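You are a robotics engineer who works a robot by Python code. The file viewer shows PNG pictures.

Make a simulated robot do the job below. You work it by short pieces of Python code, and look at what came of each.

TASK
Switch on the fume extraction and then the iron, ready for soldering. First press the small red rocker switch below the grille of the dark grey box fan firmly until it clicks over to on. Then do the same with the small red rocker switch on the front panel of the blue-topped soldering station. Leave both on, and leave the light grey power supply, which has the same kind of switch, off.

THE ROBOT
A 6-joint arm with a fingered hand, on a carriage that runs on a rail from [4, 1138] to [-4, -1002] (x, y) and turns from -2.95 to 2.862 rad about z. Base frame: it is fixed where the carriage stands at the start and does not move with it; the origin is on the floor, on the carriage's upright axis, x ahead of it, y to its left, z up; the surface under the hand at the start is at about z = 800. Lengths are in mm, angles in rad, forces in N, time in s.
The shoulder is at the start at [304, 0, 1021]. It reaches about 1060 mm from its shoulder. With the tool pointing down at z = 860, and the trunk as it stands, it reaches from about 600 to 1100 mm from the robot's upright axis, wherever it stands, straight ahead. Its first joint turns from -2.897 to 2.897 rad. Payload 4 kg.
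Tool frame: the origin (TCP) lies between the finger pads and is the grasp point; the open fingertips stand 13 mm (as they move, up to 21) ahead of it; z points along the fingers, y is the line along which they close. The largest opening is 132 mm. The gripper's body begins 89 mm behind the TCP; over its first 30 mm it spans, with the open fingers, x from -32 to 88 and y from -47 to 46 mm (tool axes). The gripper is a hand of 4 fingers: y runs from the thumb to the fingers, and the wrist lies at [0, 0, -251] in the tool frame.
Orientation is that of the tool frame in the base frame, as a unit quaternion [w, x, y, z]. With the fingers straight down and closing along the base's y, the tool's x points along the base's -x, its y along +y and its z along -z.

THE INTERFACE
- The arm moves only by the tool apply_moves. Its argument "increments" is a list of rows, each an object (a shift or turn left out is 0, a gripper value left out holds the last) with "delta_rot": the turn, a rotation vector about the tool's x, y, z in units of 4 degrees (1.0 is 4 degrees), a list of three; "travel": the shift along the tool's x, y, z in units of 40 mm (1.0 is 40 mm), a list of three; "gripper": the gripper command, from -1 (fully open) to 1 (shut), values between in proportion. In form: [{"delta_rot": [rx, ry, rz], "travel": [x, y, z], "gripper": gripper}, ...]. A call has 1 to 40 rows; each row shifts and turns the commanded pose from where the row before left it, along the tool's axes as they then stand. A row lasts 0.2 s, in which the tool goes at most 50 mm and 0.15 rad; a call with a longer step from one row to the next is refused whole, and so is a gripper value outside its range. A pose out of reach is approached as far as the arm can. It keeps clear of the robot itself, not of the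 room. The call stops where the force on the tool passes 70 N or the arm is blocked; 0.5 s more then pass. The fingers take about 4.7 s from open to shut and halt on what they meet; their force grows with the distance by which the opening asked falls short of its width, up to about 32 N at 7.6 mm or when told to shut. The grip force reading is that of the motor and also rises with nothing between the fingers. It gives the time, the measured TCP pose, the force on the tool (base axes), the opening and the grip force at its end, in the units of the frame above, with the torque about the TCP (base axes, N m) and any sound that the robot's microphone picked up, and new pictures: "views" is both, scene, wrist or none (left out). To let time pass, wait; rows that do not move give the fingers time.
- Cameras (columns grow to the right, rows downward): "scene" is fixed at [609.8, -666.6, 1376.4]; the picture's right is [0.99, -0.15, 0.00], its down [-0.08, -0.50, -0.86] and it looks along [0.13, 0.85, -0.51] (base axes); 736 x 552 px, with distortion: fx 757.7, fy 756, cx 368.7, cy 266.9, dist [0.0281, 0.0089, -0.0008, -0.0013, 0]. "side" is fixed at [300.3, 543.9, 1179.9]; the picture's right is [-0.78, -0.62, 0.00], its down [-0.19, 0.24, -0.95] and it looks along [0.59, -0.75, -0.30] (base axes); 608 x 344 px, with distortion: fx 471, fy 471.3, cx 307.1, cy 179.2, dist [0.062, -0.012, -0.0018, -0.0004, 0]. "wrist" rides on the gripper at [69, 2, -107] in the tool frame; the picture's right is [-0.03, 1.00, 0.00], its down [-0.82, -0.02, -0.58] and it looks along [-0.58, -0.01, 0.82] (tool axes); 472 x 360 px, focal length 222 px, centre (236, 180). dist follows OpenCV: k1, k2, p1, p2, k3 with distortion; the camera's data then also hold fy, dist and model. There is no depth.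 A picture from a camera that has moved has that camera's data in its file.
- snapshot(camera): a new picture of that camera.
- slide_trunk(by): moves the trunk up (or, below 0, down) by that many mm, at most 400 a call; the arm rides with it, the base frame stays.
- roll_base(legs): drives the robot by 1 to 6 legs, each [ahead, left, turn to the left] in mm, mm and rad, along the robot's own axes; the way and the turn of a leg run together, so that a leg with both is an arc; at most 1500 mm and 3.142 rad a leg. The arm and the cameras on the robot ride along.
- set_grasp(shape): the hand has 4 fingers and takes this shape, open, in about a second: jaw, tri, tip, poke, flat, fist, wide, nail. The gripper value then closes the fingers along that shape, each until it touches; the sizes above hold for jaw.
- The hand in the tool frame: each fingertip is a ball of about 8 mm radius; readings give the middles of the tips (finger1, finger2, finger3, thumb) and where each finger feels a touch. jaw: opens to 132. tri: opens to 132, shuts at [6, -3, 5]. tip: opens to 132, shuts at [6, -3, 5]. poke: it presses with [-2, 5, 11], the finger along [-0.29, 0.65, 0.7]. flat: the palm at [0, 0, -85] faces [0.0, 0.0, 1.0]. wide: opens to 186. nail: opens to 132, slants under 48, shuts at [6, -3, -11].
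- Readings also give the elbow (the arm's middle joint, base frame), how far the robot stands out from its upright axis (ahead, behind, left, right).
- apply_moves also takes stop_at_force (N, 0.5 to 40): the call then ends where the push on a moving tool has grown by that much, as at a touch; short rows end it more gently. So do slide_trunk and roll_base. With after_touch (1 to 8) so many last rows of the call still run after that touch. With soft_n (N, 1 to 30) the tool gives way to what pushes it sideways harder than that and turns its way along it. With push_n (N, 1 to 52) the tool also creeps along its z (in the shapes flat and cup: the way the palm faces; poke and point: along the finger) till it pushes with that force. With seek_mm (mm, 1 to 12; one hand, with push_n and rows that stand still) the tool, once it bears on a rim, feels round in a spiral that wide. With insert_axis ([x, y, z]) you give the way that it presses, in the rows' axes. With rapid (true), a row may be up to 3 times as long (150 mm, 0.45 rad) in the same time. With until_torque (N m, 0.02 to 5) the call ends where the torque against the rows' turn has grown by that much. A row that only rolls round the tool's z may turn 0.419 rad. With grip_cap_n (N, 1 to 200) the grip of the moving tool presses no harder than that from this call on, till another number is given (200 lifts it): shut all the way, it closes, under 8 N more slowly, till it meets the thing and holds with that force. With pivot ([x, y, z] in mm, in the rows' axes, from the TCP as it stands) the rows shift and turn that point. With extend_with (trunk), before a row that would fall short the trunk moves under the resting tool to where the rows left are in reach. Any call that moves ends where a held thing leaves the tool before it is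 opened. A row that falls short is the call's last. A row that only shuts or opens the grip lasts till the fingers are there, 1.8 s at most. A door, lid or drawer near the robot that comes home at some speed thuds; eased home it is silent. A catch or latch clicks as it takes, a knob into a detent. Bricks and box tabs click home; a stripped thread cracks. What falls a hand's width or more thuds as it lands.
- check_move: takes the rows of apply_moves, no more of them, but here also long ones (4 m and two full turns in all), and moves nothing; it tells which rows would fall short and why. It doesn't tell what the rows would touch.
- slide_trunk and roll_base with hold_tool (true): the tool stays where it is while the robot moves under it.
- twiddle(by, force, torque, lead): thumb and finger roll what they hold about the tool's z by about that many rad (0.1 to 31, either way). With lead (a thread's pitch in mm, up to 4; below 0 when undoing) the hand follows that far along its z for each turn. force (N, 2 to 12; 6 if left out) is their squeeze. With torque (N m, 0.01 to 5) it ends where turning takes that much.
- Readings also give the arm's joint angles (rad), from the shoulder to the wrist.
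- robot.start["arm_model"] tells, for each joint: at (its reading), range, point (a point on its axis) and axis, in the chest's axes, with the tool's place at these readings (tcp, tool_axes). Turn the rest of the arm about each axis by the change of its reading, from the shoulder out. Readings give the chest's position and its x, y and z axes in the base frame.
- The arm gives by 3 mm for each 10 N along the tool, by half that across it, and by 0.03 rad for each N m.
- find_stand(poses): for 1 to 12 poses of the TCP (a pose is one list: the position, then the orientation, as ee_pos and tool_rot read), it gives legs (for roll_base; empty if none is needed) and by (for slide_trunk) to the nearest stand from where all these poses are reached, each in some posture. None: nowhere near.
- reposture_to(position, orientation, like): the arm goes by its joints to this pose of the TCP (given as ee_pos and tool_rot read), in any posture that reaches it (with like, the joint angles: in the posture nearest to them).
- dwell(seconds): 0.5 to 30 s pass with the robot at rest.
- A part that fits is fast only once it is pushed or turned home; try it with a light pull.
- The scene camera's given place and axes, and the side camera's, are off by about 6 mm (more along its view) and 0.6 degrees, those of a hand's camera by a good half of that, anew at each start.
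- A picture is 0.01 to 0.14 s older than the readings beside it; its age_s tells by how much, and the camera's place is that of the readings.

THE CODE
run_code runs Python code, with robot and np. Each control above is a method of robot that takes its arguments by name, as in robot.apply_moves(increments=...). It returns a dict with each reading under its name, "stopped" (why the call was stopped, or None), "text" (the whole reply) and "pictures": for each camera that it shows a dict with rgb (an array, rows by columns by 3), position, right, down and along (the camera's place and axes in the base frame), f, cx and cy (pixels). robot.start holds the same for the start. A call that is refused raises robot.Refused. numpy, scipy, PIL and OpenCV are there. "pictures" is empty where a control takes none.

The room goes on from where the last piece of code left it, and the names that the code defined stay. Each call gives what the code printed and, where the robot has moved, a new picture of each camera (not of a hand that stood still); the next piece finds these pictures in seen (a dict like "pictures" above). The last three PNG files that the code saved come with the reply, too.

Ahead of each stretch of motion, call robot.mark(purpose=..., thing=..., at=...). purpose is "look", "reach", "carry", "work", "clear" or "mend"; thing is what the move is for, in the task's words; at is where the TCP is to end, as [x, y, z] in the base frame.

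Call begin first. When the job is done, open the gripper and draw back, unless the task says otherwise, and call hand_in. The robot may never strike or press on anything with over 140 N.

Request:
begin()

```text
The code runs in /workdir/runs/start0.
clock: 0.0
ee_pos: [464.8, -277.5, 973.5]
tool_rot: [0.0, 0.0, 1.0, -0.001]
contact_force: [0.2, 0.3, 0.5]
ft_torque: [-0.01, 0.01, 0.01]
opening: 131.3
grasp_force: 0.0
shape: jaw
fingertips: [[17.4, 73.5, 5.0], [-18.4, 74.4, 4.8], [-18.2, -73.7, 4.9], [18.3, -73.3, 4.0]]
joint angles: [1.047, -0.061, 0.0, 2.367, 0.0, 0.834, -2.618]
elbow: [311.6, -12.7, 1450.5]
trunk travel left (down, up): [-336.0, 292.0]
robot x, y, heading: [4.7, 2.3, -0.002]
stands out: [524.0, 300.0, 1369.0, 1232.0]
chest position: [304.0, 0.1, 1021.4]
chest axes: [[1.0, 0.0, 0.0], [0.0, 1.0, 0.0], [0.0, 0.0, 1.0]]
at 0 s; pictures: scene, wrist, side
```

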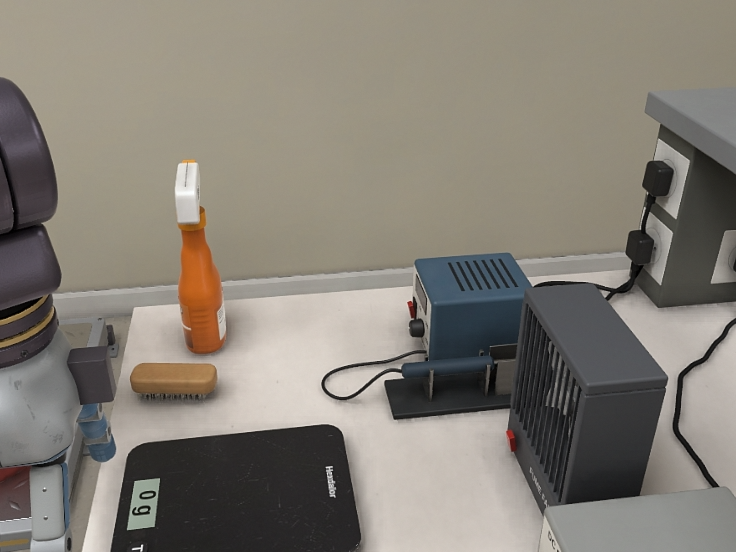

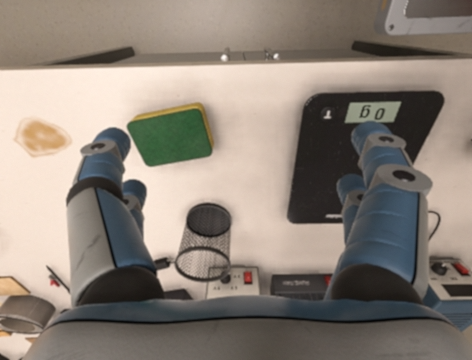

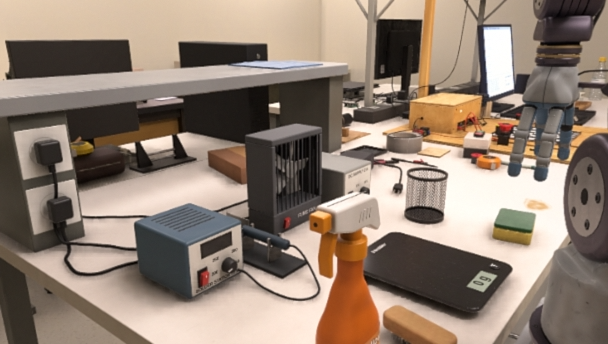

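```python
import numpy as np, cv2
from PIL import Image
s=robot.start
print(s.keys())
print(s['text'])
print(s['arm_model'])
P=s['pictures']
for k,v in P.items():
    print(k,{a:b for a,b in v.items() if a!='rgb'})
def crop(img,box,z,name):
    im=Image.fromarray(img).crop(box)
    im=im.resize((im.width*z,im.height*z),Image.BICUBIC); im.save(name)
crop(P['scene']['rgb'],(380,230,700,552),3,'a.png')
crop(P['side']['rgb'],(120,110,400,320),4,'b.png')
crop(P['wrist']['rgb'],(172,220,472,340),4,'c.png')
```

```text
dict_keys(['stopped', 'text', 'clock', 'ee_pos', 'tool_rot', 'contact_force', 'ft_torque', 'opening', 'grasp_force', 'shape', 'fingertips', 'joint angles', 'elbow', 'trunk travel left (down, up)', 'robot x, y, heading', 'stands out', 'chest position', 'chest axes', 'pictures', 'arm_model'])
clock: 0.0
ee_pos: [464.8, -277.5, 973.5]
tool_rot: [0.0, 0.0, 1.0, -0.001]
contact_force: [0.2, 0.3, 0.5]
ft_torque: [-0.01, 0.01, 0.01]
opening: 131.3
grasp_force: 0.0
shape: jaw
fingertips: [[17.4, 73.5, 5.0], [-18.4, 74.4, 4.8], [-18.2, -73.7, 4.9], [18.3, -73.3, 4.0]]
joint angles: [1.047, -0.061, 0.0, 2.367, 0.0, 0.834, -2.618]
elbow: [311.6, -12.7, 1450.5]
trunk travel left (down, up): [-336.0, 292.0]
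robot x, y, heading: [4.7, 2.3, -0.002]
stands out: [524.0, 300.0, 1369.0, 1232.0]
chest position: [304.0, 0.1, 1021.4]
chest axes: [[1.0, 0.0, 0.0], [0.0, 1.0, 0.0], [0.0, 0.0, 1.0]]
{'at': [1.04685, -0.06056, 0.0, 2.36719, 0.0, 0.83514, -2.61782], 'range': [[-2.86234, 2.86234], [-1.46608, 2.05949], [0.0, 0.0], [0.03491, 2.56563], [-2.86234, 2.86234], [-2.00713, 2.00713], [-3.00197, 3.00197]], 'point': [[0.0, 0.0, -162.5], [0.0, 0.0, 0.0], [-3.9, 6.7, 127.0], [7.2, -12.4, 425.6], [65.2, -112.9, 374.6], [160.0, -277.0, 203.0], [160.0, -277.0, 133.0]], 'axis': [[0.0, 0.0, -1.0], [0.8659, 0.5002, 0.0], [0.0, 0.0, 0.0], [0.8659, 0.5002, 0.0], [0.3708, -0.6419, -0.6711], [0.8659, 0.5003, -0.0001], [-0.0001, 0.0, -1.0]], 'slides': [False, False, False, False, False, False, False], 'tcp': [160.0, -277.0, -48.4], 'tool_axes': [[-1.0, -0.0001, 0.0001], [-0.0001, 1.0, 0.0], [-0.0001, 0.0, -1.0]]}
scene {'position': array([ 609.8, -666.6, 1376.4]), 'right': array([ 0.988 , -0.1542,  0.    ]), 'down': array([-0.0779, -0.499 , -0.8631]), 'along': array([ 0.1331,  0.8528, -0.5051]), 'f': 757.7, 'cx': 368.7, 'cy': 266.9, 'fy': 756.0, 'dist': array([ 0.0281,  0.0089, -0.0008, -0.0013,  0.    ]), 'model': 'radial', 'age_s': 0.057}
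wrist {'position': array([ 395.9, -275.1, 1080.1]), 'right': array([ 2.660e-02,  9.997e-01, -3.000e-04]), 'down': array([ 0.8158, -0.0215,  0.5779]), 'along': array([ 0.5777, -0.0156, -0.8161]), 'f': 221.6, 'cx': 236.0, 'cy': 180.0, 'age_s': 0.046}
side {'position': array([ 300.3,  543.9, 1179.9]), 'right': array([-0.7827, -0.6224,  0.    ]), 'down': array([-0.1882,  0.2367, -0.9532]), 'along': array([ 0.5932, -0.7461, -0.3024]), 'f': 471.0, 'cx': 307.1, 'cy': 179.2, 'fy': 471.3, 'dist': array([ 0.062 , -0.012 , -0.0018, -0.0004,  0.    ]), 'model': 'radial', 'age_s': 0.057}
at 0 s; pictures: a.png, b.png, c.png
```

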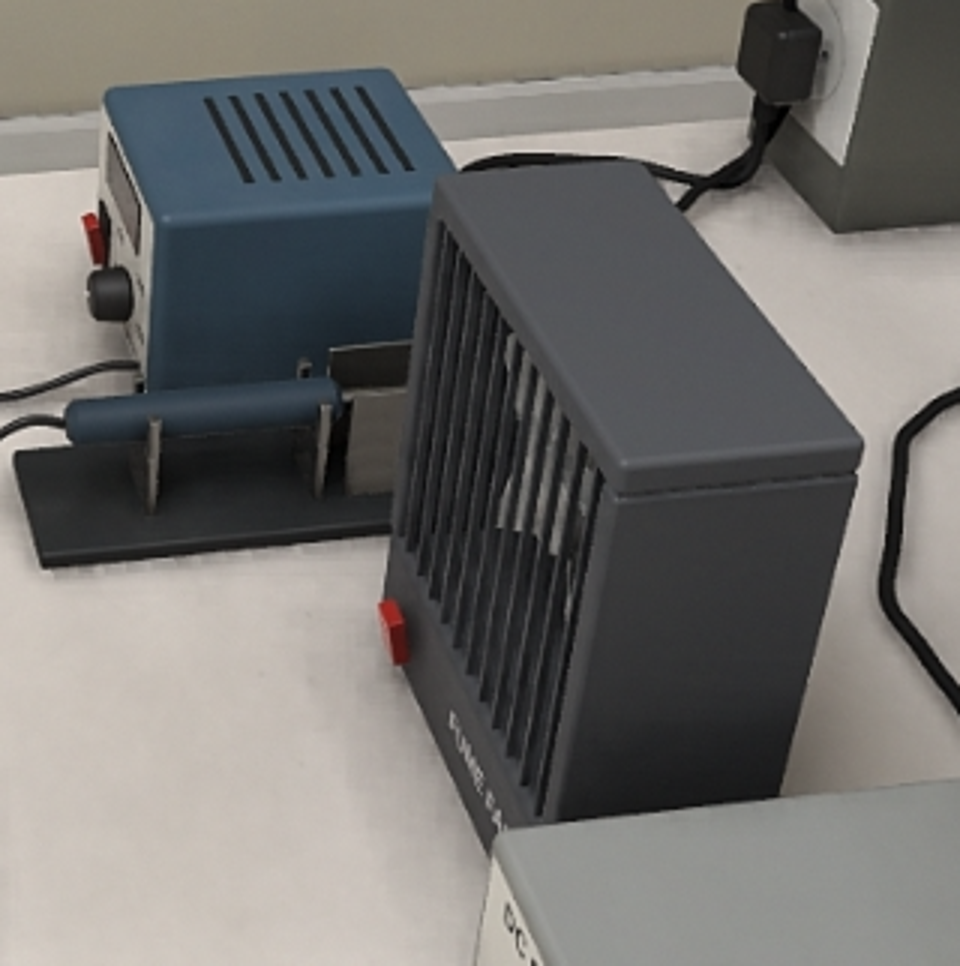

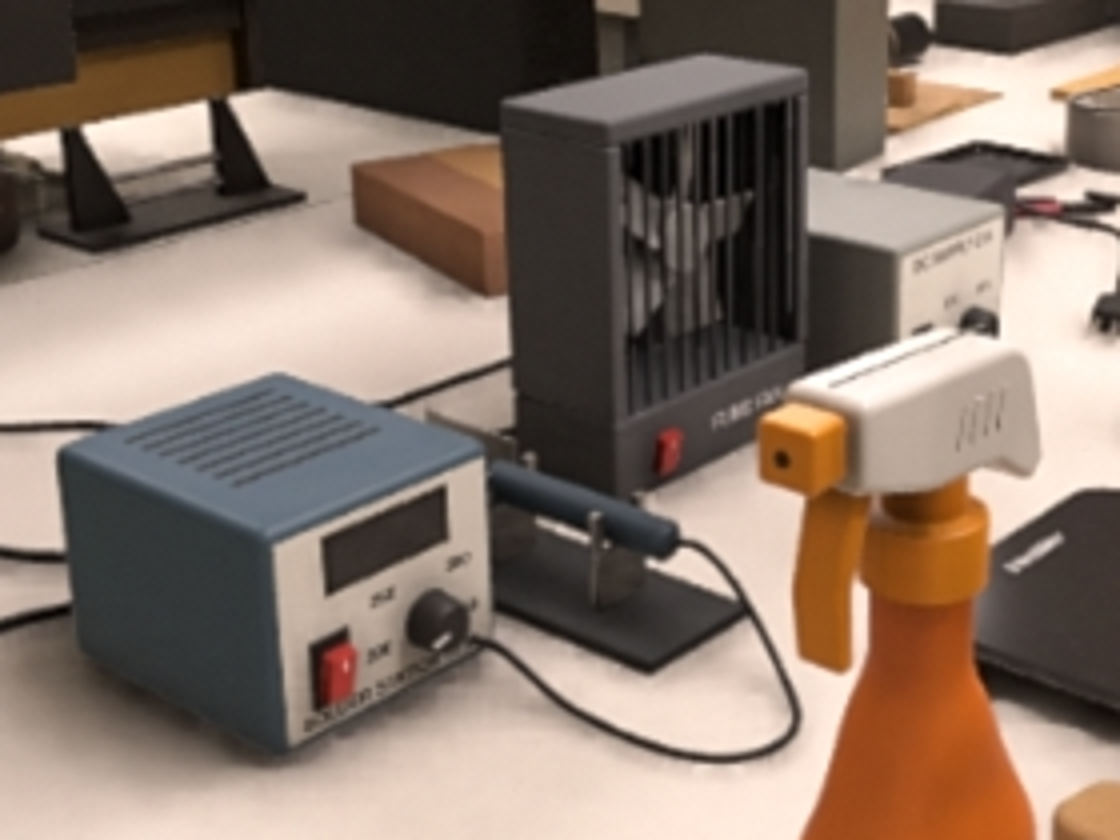

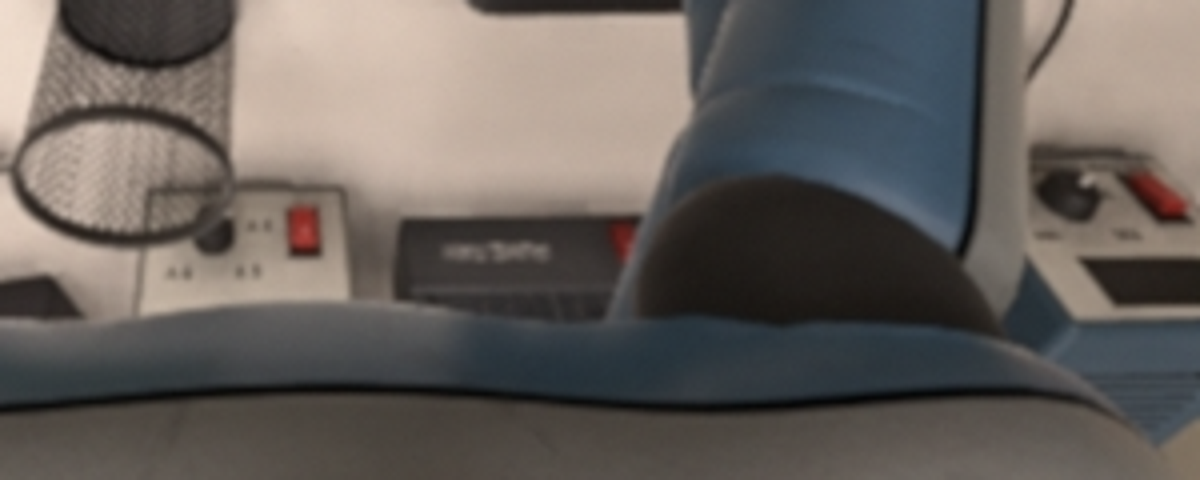

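```python
def avg(cam,n=6):
    ims=[]
    for i in range(n):
        r=robot.snapshot(camera=cam)
        p=r['pictures'][cam]; ims.append(p['rgb'].astype(float))
    p=dict(p); p['rgb']=np.clip(np.mean(ims,0),0,255).astype(np.uint8); return p
S0=avg('scene'); D0=avg('side'); W0=avg('wrist')
def cropg(img,box,z,name=None,step=5,interp=Image.BICUBIC):
    from PIL import ImageDraw
    im=Image.fromarray(img).crop(box)
    im=im.resize((im.width*z,im.height*z),interp)
    d=ImageDraw.Draw(im)
    for x in range(box[0],box[2]):
        if x%step==0:
            X=(x-box[0]+.5)*z; d.line([X,0,X,8],fill=(0,255,0)); d.text((X-8,10),str(x),fill=(0,255,0))
    for y in range(box[1],box[3]):
        if y%step==0:
            Y=(y-box[1]+.5)*z; d.line([0,Y,8,Y],fill=(0,255,0)); d.text((10,Y-5),str(y),fill=(0,255,0))
    if name: im.save(name)
    return im
def side_by(ims,name):
    W=sum(i.width for i in ims);H=max(i.height for i in ims)
    o=Image.new('RGB',(W,H));x=0
    for i in ims: o.paste(i,(x,0));x+=i.width
    o.save(name)
side_by([cropg(S0['rgb'],(495,420,530,465),16),cropg(D0['rgb'],(270,200,305,245),16)],'a.png')
side_by([cropg(S0['rgb'],(395,290,430,335),16),cropg(D0['rgb'],(187,255,222,300),16)],'b.png')
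side_by([cropg(W0['rgb'],(230,255,265,300),12),cropg(W0['rgb'],(310,255,345,300),12),cropg(W0['rgb'],(437,245,472,290),12)],'c.png')
```

```text
at 0 s; pictures: a.png, b.png, c.png
```

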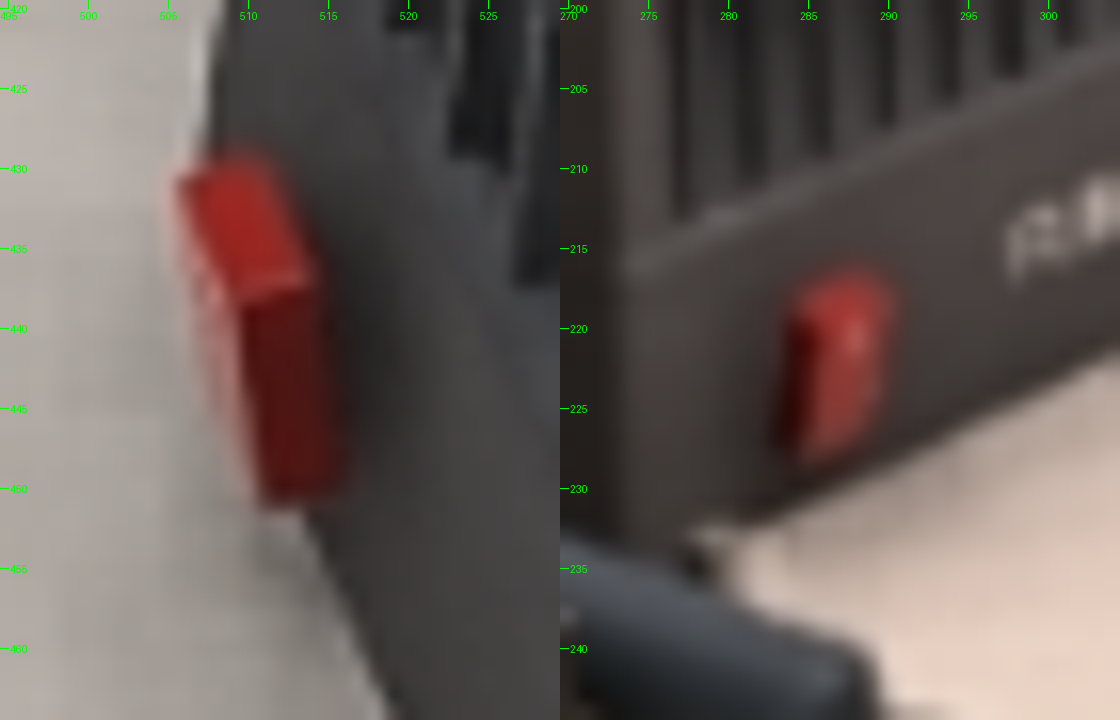

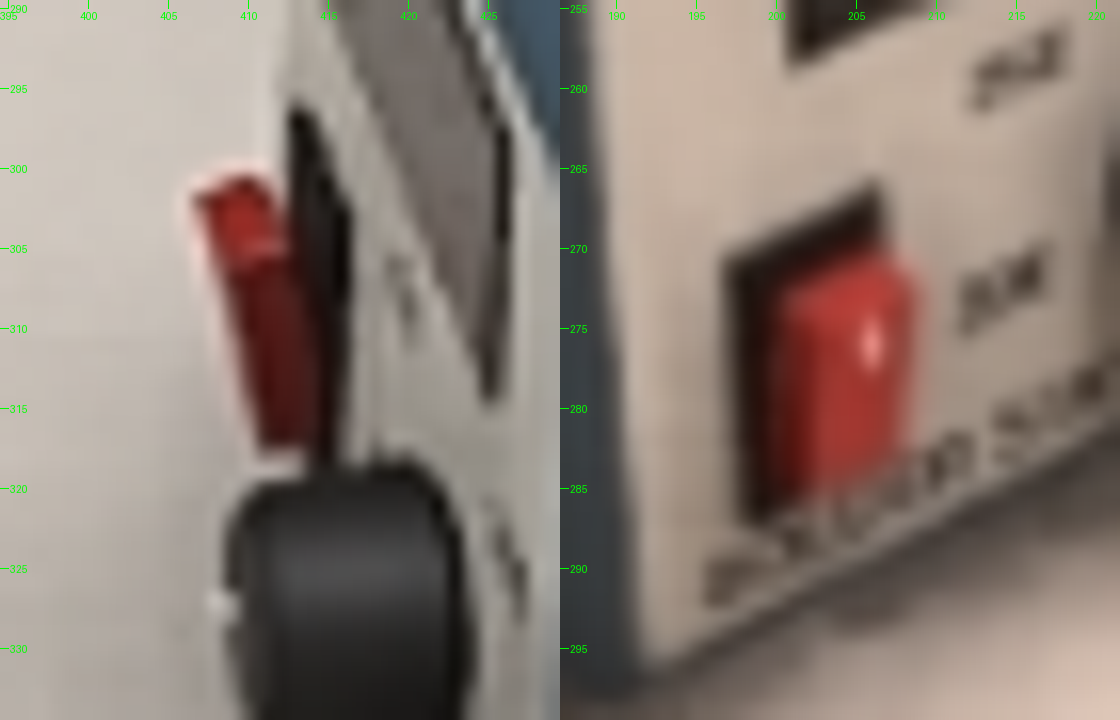

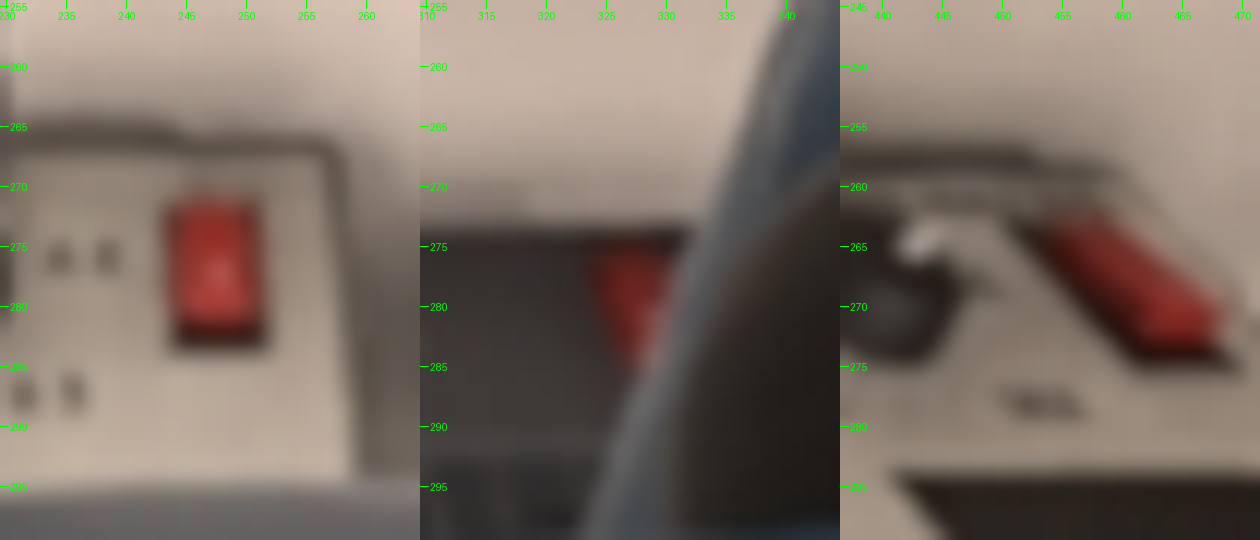

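```python
def KD(c):
    K=np.array([[c['f'],0,c['cx']],[0,c.get('fy',c['f']),c['cy']],[0,0,1.]])
    return K,np.array(c.get('dist',np.zeros(5)),float)
def Rc(c): return np.array([c['right'],c['down'],c['along']],float)
def ray(c,uv):
    K,D=KD(c); n=cv2.undistortPoints(np.array([[uv]],float),K,D)[0,0]
    d=Rc(c).T@np.array([n[0],n[1],1]); return np.array(c['position'],float),d/np.linalg.norm(d)
def proj(c,X):
    K,D=KD(c); X=np.atleast_2d(np.array(X,float))
    Y=(Rc(c)@(X-c['position']).T).T
    return cv2.projectPoints(Y,np.zeros(3),np.zeros(3),K,D)[0][:,0].squeeze()
def tri(*obs):
    A=np.zeros((3,3));b=np.zeros(3)
    for c,uv in obs:
        o,d=ray(c,uv);M=np.eye(3)-np.outer(d,d);A+=M;b+=M@o
    X=np.linalg.solve(A,b)
    return X,[np.round(proj(c,X)-uv,1) for c,uv in obs]
def onz(c,uv,z):
    o,d=ray(c,uv);return o+d*(z-o[2])/d[2]
np.set_printoptions(precision=2,suppress=True)
print('fan top +y',tri((S0,(505.7,430.7)),(D0,(285.5,219.3))))
print('fan top -y',tri((S0,(509.3,438.3)),(D0,(290.3,217.8))))
print('fan bot -y',tri((S0,(510.7,451.3)),(D0,(289,226.7)),(W0,(323.5,275))))
print('fan mark',tri((S0,(507.8,437.8)),(D0,(287.9,220.6)),(W0,(329.3,281.5))))
print('st top +y',tri((S0,(406.7,301.7)),(D0,(202.7,274.7)),(W0,(468.5,270.5))))
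print('st top -y',tri((S0,(409,306)),(D0,(209,272.3)),(W0,(462,271))))
print('st bot -y',tri((S0,(410.8,317.7)),(D0,(207.7,283.5)),(W0,(453.5,263))))
side_by([cropg(S0['rgb'],(495,270,680,520),4,step=20)],'a.png')
side_by([cropg(D0['rgb'],(125,115,385,310),5,step=20)],'b.png')
side_by([cropg(S0['rgb'],(310,240,550,430),5,step=20)],'c.png')
```

```text
fan top +y (array([850.95, -90.85, 827.5 ]), [array([ 4.6, -5.2]), array([2.9, 2.5])])
fan top -y (array([ 850.26, -103.27,  827.46]), [array([ 4.2, -4.6]), array([2.6, 2.2])])
fan bot -y (array([852.01, -99.34, 806.86]), [array([ 1.3, -5.7]), array([2. , 3.5]), array([-1.4,  1.4])])
fan mark (array([849.42, -93.39, 822.33]), [array([ 1.4, -6.8]), array([2. , 3.5]), array([-1.8,  1. ])])
st top +y (array([793.43, 157.89, 835.74]), [array([ 3.1, -3.9]), array([3.6, 4. ]), array([0.2, 0.7])])
st top -y (array([794.08, 146.42, 835.53]), [array([ 3. , -3.4]), array([3.2, 3.2]), array([0.3, 0.4])])
st bot -y (array([797.33, 147.34, 816.18]), [array([ 3.1, -3.5]), array([3.3, 3.3]), array([0.3, 0.4])])
at 0 s; pictures: a.png, b.png, c.png
```

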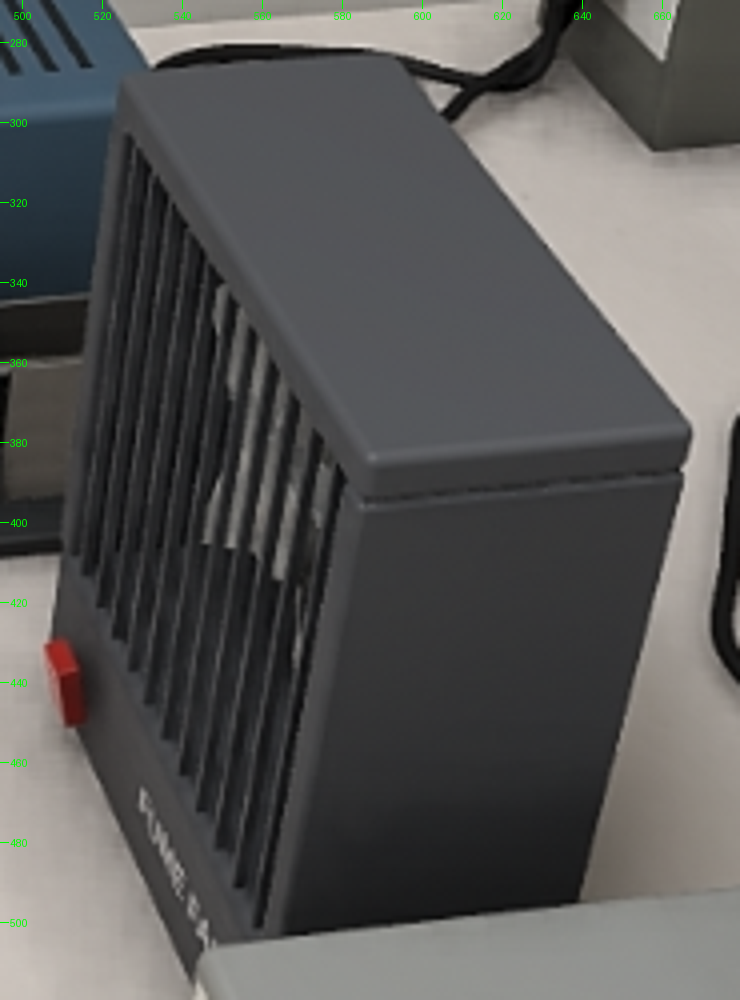

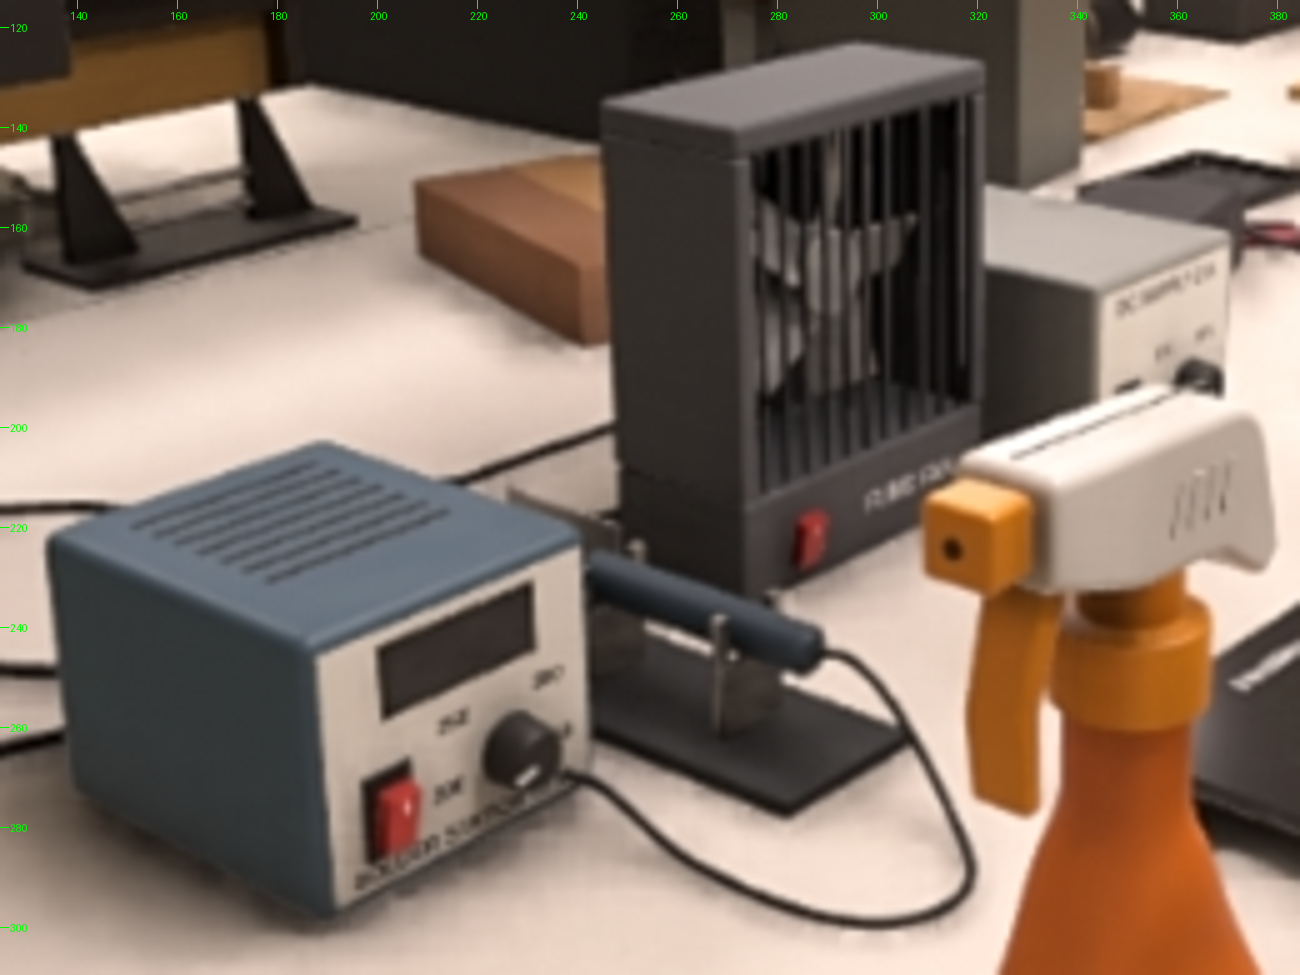

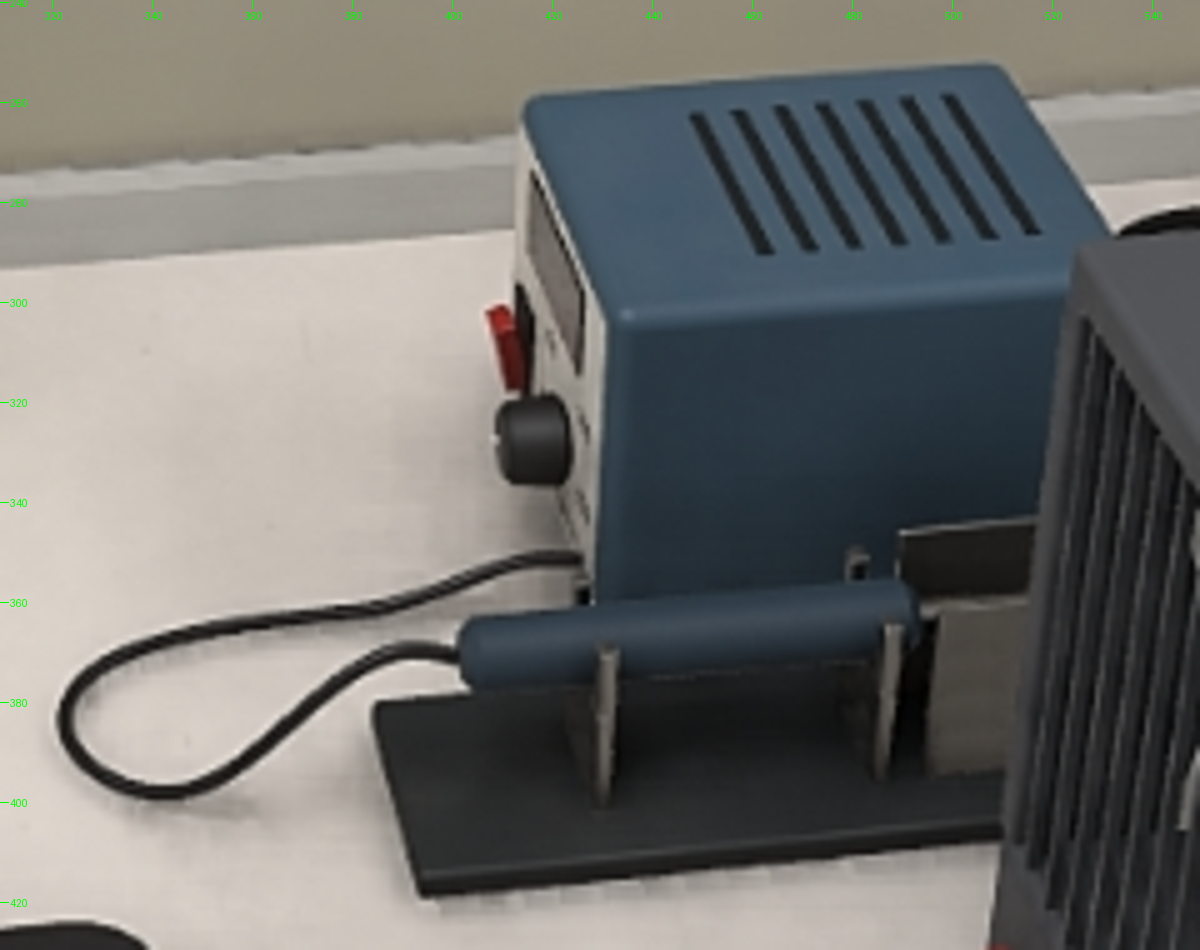

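```python
side_by([cropg(D0['rgb'],(495,50,595,195),7,step=10),cropg(D0['rgb'],(455,255,520,320),8,step=10)],'a.png')
side_by([cropg(S0['rgb'],(105,415,370,552),4,step=20)],'b.png')
side_by([cropg(W0['rgb'],(60,80,460,260),3,step=20)],'c.png')
from scipy.spatial.transform import Rotation as Rot
def q2R(q): return Rot.from_quat([q[1],q[2],q[3],q[0]]).as_matrix()
def R2q(R):
    q=Rot.from_matrix(R).as_quat(); return [float(q[3]),float(q[0]),float(q[1]),float(q[2])]
R0=q2R(s['tool_rot']);p0=np.array(s['ee_pos'])
T=p0+np.array(s['fingertips'])@R0.T
print(T,proj(D0,T),proj(W0,T))
```

```text
[[ 447.4  -204.01  968.35]
 [ 483.2  -203.11  968.55]
 [ 483.   -351.21  968.75]
 [ 446.5  -350.81  969.65]] [[542.99 176.93]
 [517.1  172.65]
 [542.56 153.39]
 [566.17 156.16]] [[370.01 135.45]
 [353.36 188.22]
 [121.24 192.98]
 [ 99.41 141.54]]
at 0 s; pictures: a.png, b.png, c.png
```

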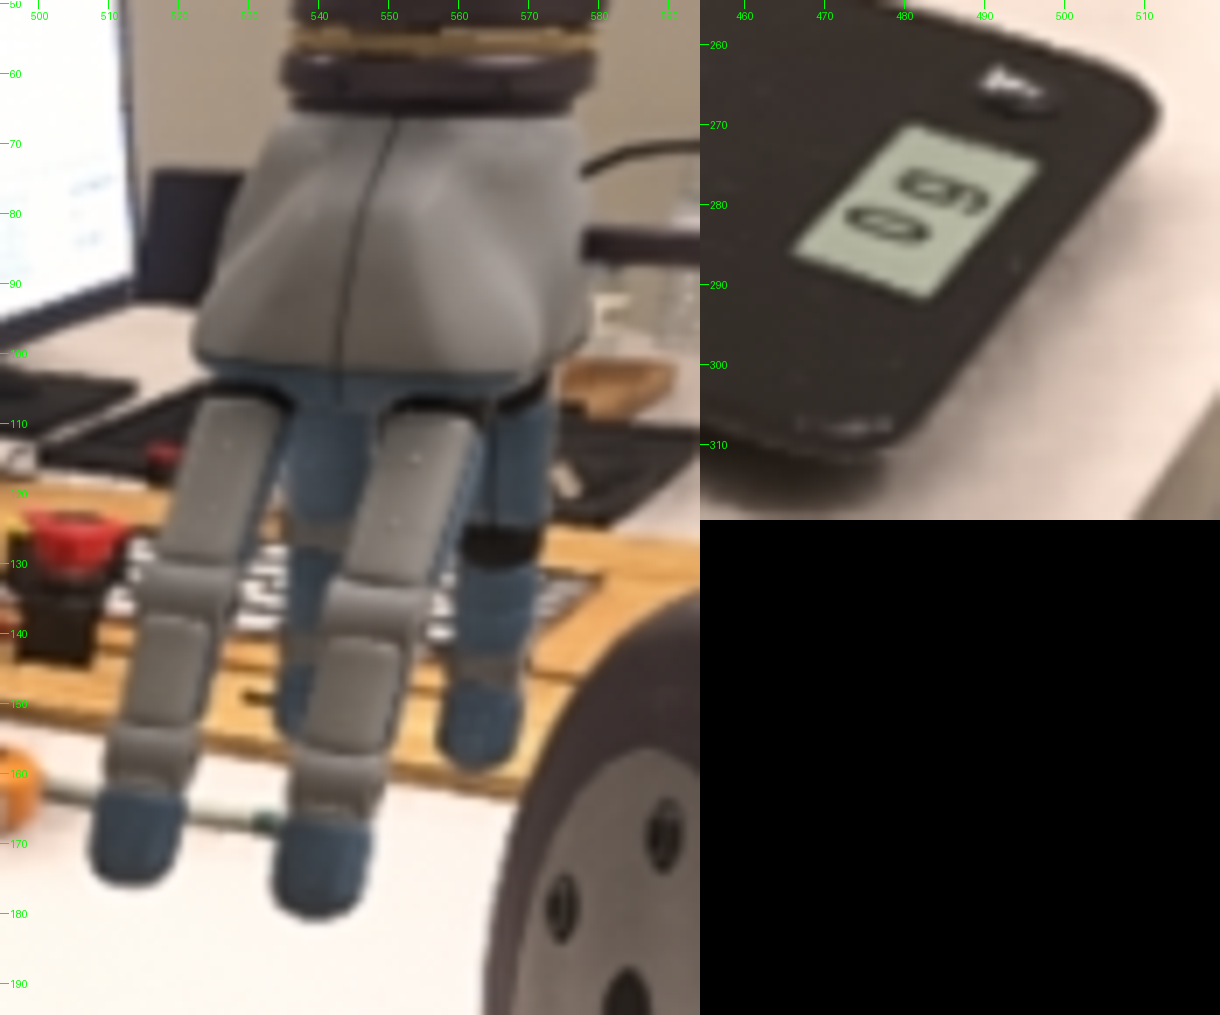

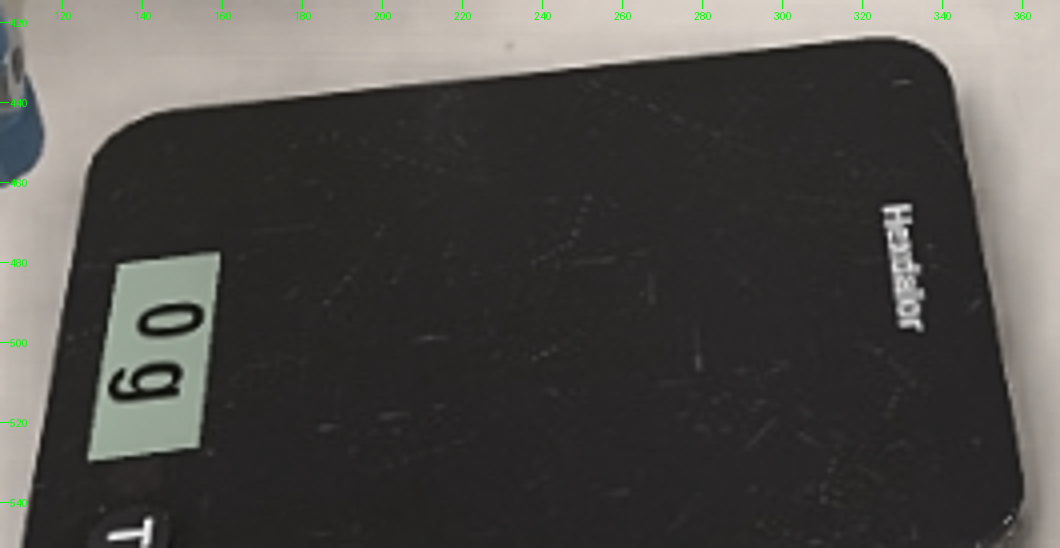

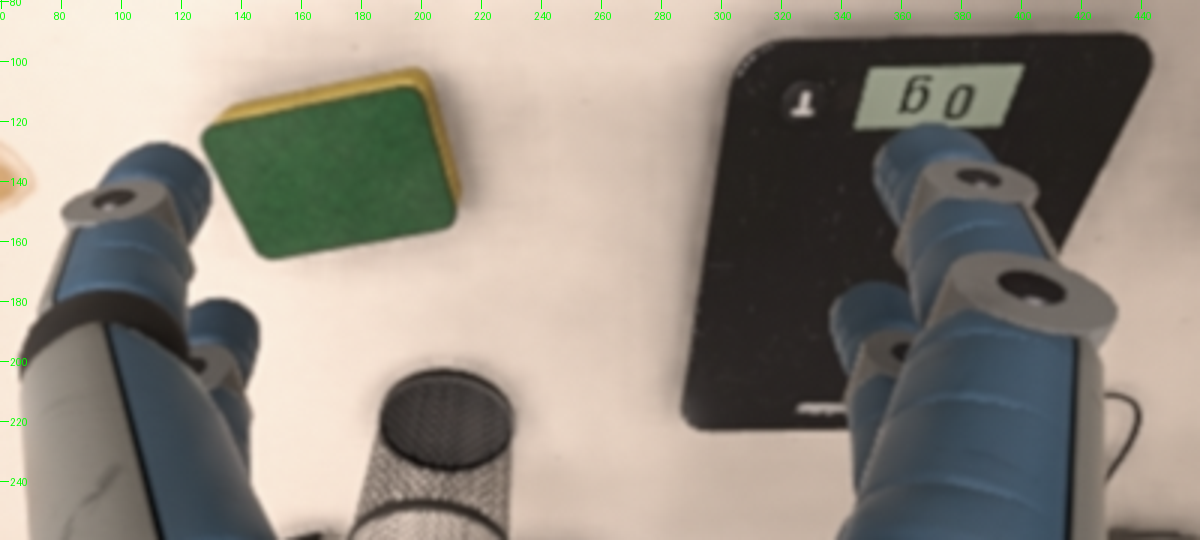

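```python
from scipy.optimize import least_squares
cams={'S':S0,'D':D0,'W0':W0}
obs={
'fanTp':{'S':(505.7,430.7),'D':(285.5,219.3)},
'fanTm':{'S':(509.3,438.3),'D':(290.3,217.8)},
'fanBm':{'S':(510.7,451.3),'D':(289,226.7),'W0':(323.5,275)},
'fanI':{'S':(507.8,437.8),'D':(287.9,220.6),'W0':(329.3,281.5)},
'stTp':{'S':(406.7,301.7),'D':(202.7,274.7),'W0':(468.5,270.5)},
'stTm':{'S':(409,306),'D':(209,272.3),'W0':(462,271)},
'stBm':{'S':(410.8,317.7),'D':(207.7,283.5),'W0':(453.5,263)},
'd1':{'S':(133.6,480.3),'D':(483.2,291.9),'W0':(400.7,100.7)},
'd2':{'S':(159.5,477.2),'D':(465.7,286.1),'W0':(393,121.5)},
'd3':{'S':(154,526),'D':(480.3,269.7),'W0':(343.7,122.7)},
'd4':{'S':(126.2,529.6),'D':(497.2,274.9),'W0':(349.2,101.7)},
'dispTL':{'S':(415.5,273),'D':(199.8,244.3)},
'dispBR':{'S':(425.6,315),'D':(231.3,244.2),'W0':(440.7,284)},
'dispTR':{'S':(426.5,298),'D':(231,230.8)},
'stand1':{'S':(384.3,380.5),'D':(282,275.5)},
'knobmark':{'S':(408.5,327.2),'D':(229.7,269.6),'W0':(443,264.7)},
'fanA':{'S':(524.5,289.5),'D':(272,140.5)},
'fanB':{'S':(587,385),'D':(321,127)},
'fanC':{'S':(667,376),'D':(295.5,122.7)},
'fanD':{'S':(594,283),'D':(244.7,135)},
'stA':{'S':(414.5,259),'D':(185.5,243)},
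'stB':{'S':(433.5,303),'D':(240,220.5)},
'stD':{'S':(509,252),'D':(133.7,222)},
'ironEnd':{'S':(401.5,370.5),'D':(288.5,245)},
}
known=[('D',T[0],(540,175)),('D',T[1],(513.7,170.5)),('D',T[3],(562.7,154.5))]
sig={'fanA':1.5,'fanB':1.5,'fanC':1.5,'fanD':1.5,'stA':1.5,'stB':1.5,'stD':1.5,'ironEnd':1.5,'knobmark':1.2,'stand1':1.2}
def adj(c,x):
    c=dict(c);R=Rc(c); U,_,V=np.linalg.svd(R);R=U@V
    c['position']=np.array(c['position'])+R.T@x[:3]
    R=Rot.from_rotvec(x[3:]).as_matrix()@R
    c['right'],c['down'],c['along']=R;return c
def ba():
    names=list(obs)
    X0=np.array([tri(*[(cams[k],uv) for k,uv in obs[n].items()])[0] for n in names])
    def cs(x): return {k:adj(c,x[{'S':0,'D':6,'W':12}[k[0]]:][:6]) for k,c in cams.items()}
    pr=np.array([4,4,6,.007,.007,.007]*2+[2.2,2.2,3.3,.004,.004,.004])
    def f(x):
        C=cs(x);r=[x[:18]/pr];X=x[18:].reshape(-1,3)
        for n,p in zip(names,X):
            for k,uv in obs[n].items(): r.append((proj(C[k],p)-uv)/sig.get(n,.5))
        for k,p,uv in known: r.append((proj(C[k],p)-uv)/1.0)
        return np.concatenate(r)
    o=least_squares(f,np.r_[np.zeros(18),X0.ravel()],x_scale=np.r_[pr,np.ones(X0.size)],loss='soft_l1')
    cov=np.linalg.inv(o.jac.T@o.jac);sd=np.sqrt(np.diag(cov))[18:].reshape(-1,3)
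    X=dict(zip(names,o.x[18:].reshape(-1,3)))
    print('cost',o.cost,(o.x[:18]/pr).reshape(3,6))
    for n,e in zip(names,sd): print(n,X[n],e)
    return cs(o.x),X,o.x[:18]
C,X,xc=ba()
print('bottle top',tri((C['S'],(187,195)),(C['D'],(355,196))))
print('bottle nozzle',tri((C['S'],(189,162)),(C['D'],(318,213))))
print('bottle collar',tri((C['S'],(193,220)),(C['D'],(351,245))))
print('bottle base',onz(C['S'],(205,338),800))
print('cup top',tri((C['W0'],(203,264)),(C['D'],(427,174))),'cup base',tri((C['W0'],(208,219)),(C['D'],(424,214))))
for uv in [(130,445),(338,423),(360,545)]: print('scale',onz(C['S'],uv,X['d1'][2]))
print('psu corner',tri((C['S'],(546,508)),(C['D'],(343,171))))
print('cord',tri((C['S'],(322,383)),(C['D'],(312,297))))
print('brush',onz(C['S'],(174,372),835))
```

```text
cost 13.552758753579447 [[-0.06 -0.49  2.75 -0.61 -0.63  0.01]
 [ 0.22 -0.05 -0.38  0.89 -0.44  0.49]
 [-1.01 -0.25 -2.06  0.17  0.34  0.1 ]]
fanTp [847.83 -85.87 828.16] [3.65 3.58 3.31]
fanTm [847.45 -97.93 828.44] [3.62 3.51 3.24]
fanBm [850.93 -97.15 808.93] [3.69 3.52 3.36]
fanI [848.27 -91.85 823.8 ] [3.64 3.49 3.24]
stTp [793.33 160.27 836.86] [3.49 3.74 3.37]
stTm [793.87 148.9  836.62] [3.47 3.69 3.34]
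stBm [797.1  149.95 817.28] [3.53 3.71 3.45]
d1 [471.96 -84.49 816.46] [1.45 3.34 2.25]
d2 [496.8  -84.36 816.62] [1.51 3.32 2.3 ]
d3 [ 496.77 -145.7   817.42] [1.47 3.34 2.21]
d4 [ 471.8  -145.39  817.03] [1.42 3.35 2.19]
dispTL [802.12 155.61 881.54] [3.51 3.71 3.16]
dispBR [802.49  95.41 858.06] [3.43 3.57 3.2 ]
dispTR [802.52  95.3  881.63] [3.41 3.59 3.06]
stand1 [743.3   45.37 803.07] [3.23 3.82 3.46]
knobmark [786.51 114.93 828.06] [3.56 3.84 3.49]
fanA [858.76 -63.06 985.7 ] [3.83 4.15 3.21]
fanB [ 859.06 -210.38  986.52] [3.82 4.23 3.36]
fanC [ 926.56 -210.28  987.28] [4.45 4.27 3.51]
fanD [928.83 -63.33 986.36] [4.43 4.22 3.42]
stA [805.37 176.94 890.19] [3.91 4.24 3.55]
stB [805.6   72.07 889.5 ] [3.71 4.11 3.41]
stD [931.68 177.38 888.99] [4.88 4.39 3.96]
ironEnd [756.75  13.69 840.57] [3.35 4.04 3.45]
bottle top (array([ 538.14,  154.81, 1012.4 ]), [array([ 3.6, -2.9]), array([4.2, 2.8])])
bottle nozzle (array([ 534.82,  228.27, 1020.07]), [array([ 0.6, -0.5]), array([0.8, 0.6])])
bottle collar (array([534.82, 173.04, 968.28]), [array([-0.2,  0.2]), array([-0.3, -0.2])])
bottle base [531.49 170.92 800.  ]
cup top (array([ 678.73, -333.68,  892.35]), [array([-0. ,  0.6]), array([0.2, 0.3])]) cup base (array([ 677.8 , -335.57,  803.06]), [array([-0. ,  0.9]), array([0.5, 0.6])])
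scale [463.05 -33.51 816.46]
scale [678.58 -34.42 816.46]
scale [ 678.36 -195.81  816.46]
psu corner (array([ 824.7 , -244.29,  891.93]), [array([ 1., -1.]), array([0.4, 0.3])])
cord (array([671.21,  58.95, 798.23]), [array([ 0.5, -0.4]), array([0.4, 0.3])])
brush [503.73  58.63 835.  ]
at 0 s; pictures: none, as the robot has not moved
```

```python
robot.mark(purpose='reach',thing='red rocker switch of the box fan',at=[815,-92,840])
r=robot.set_grasp(shape='poke');print(r['text'])
D1=avg('side',4);W1=avg('wrist',4)
side_by([cropg(D1['rgb'],(495,0,608,195),5,step=10)],'a.png')
side_by([cropg(W1['rgb'],(0,0,472,360),2,step=20)],'b.png')
```

```text
clock: 1.6
ee_pos: [464.8, -277.5, 973.6]
tool_rot: [0.0, 0.0, 1.0, -0.001]
contact_force: [0.2, 0.6, 1.1]
ft_torque: [-0.01, 0.01, 0.0]
opening: 0.1
grasp_force: 0.1
shape: poke
fingertips: [[17.6, 11.9, -29.9], [-18.7, 8.8, -30.6], [-17.9, -8.6, -31.6], [2.1, 1.5, 4.4]]
joint angles: [1.047, -0.061, 0.0, 2.367, 0.0, 0.836, -2.618]
elbow: [311.6, -12.7, 1450.5]
trunk travel left (down, up): [-336.0, 292.0]
robot x, y, heading: [4.7, 2.3, -0.002]
stands out: [524.0, 300.0, 1369.0, 1232.0]
chest position: [304.0, 0.1, 1021.4]
chest axes: [[1.0, 0.0, 0.0], [0.0, 1.0, 0.0], [0.0, 0.0, 1.0]]
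at 2 s; pictures: scene, wrist, side, a.png, b.png
```

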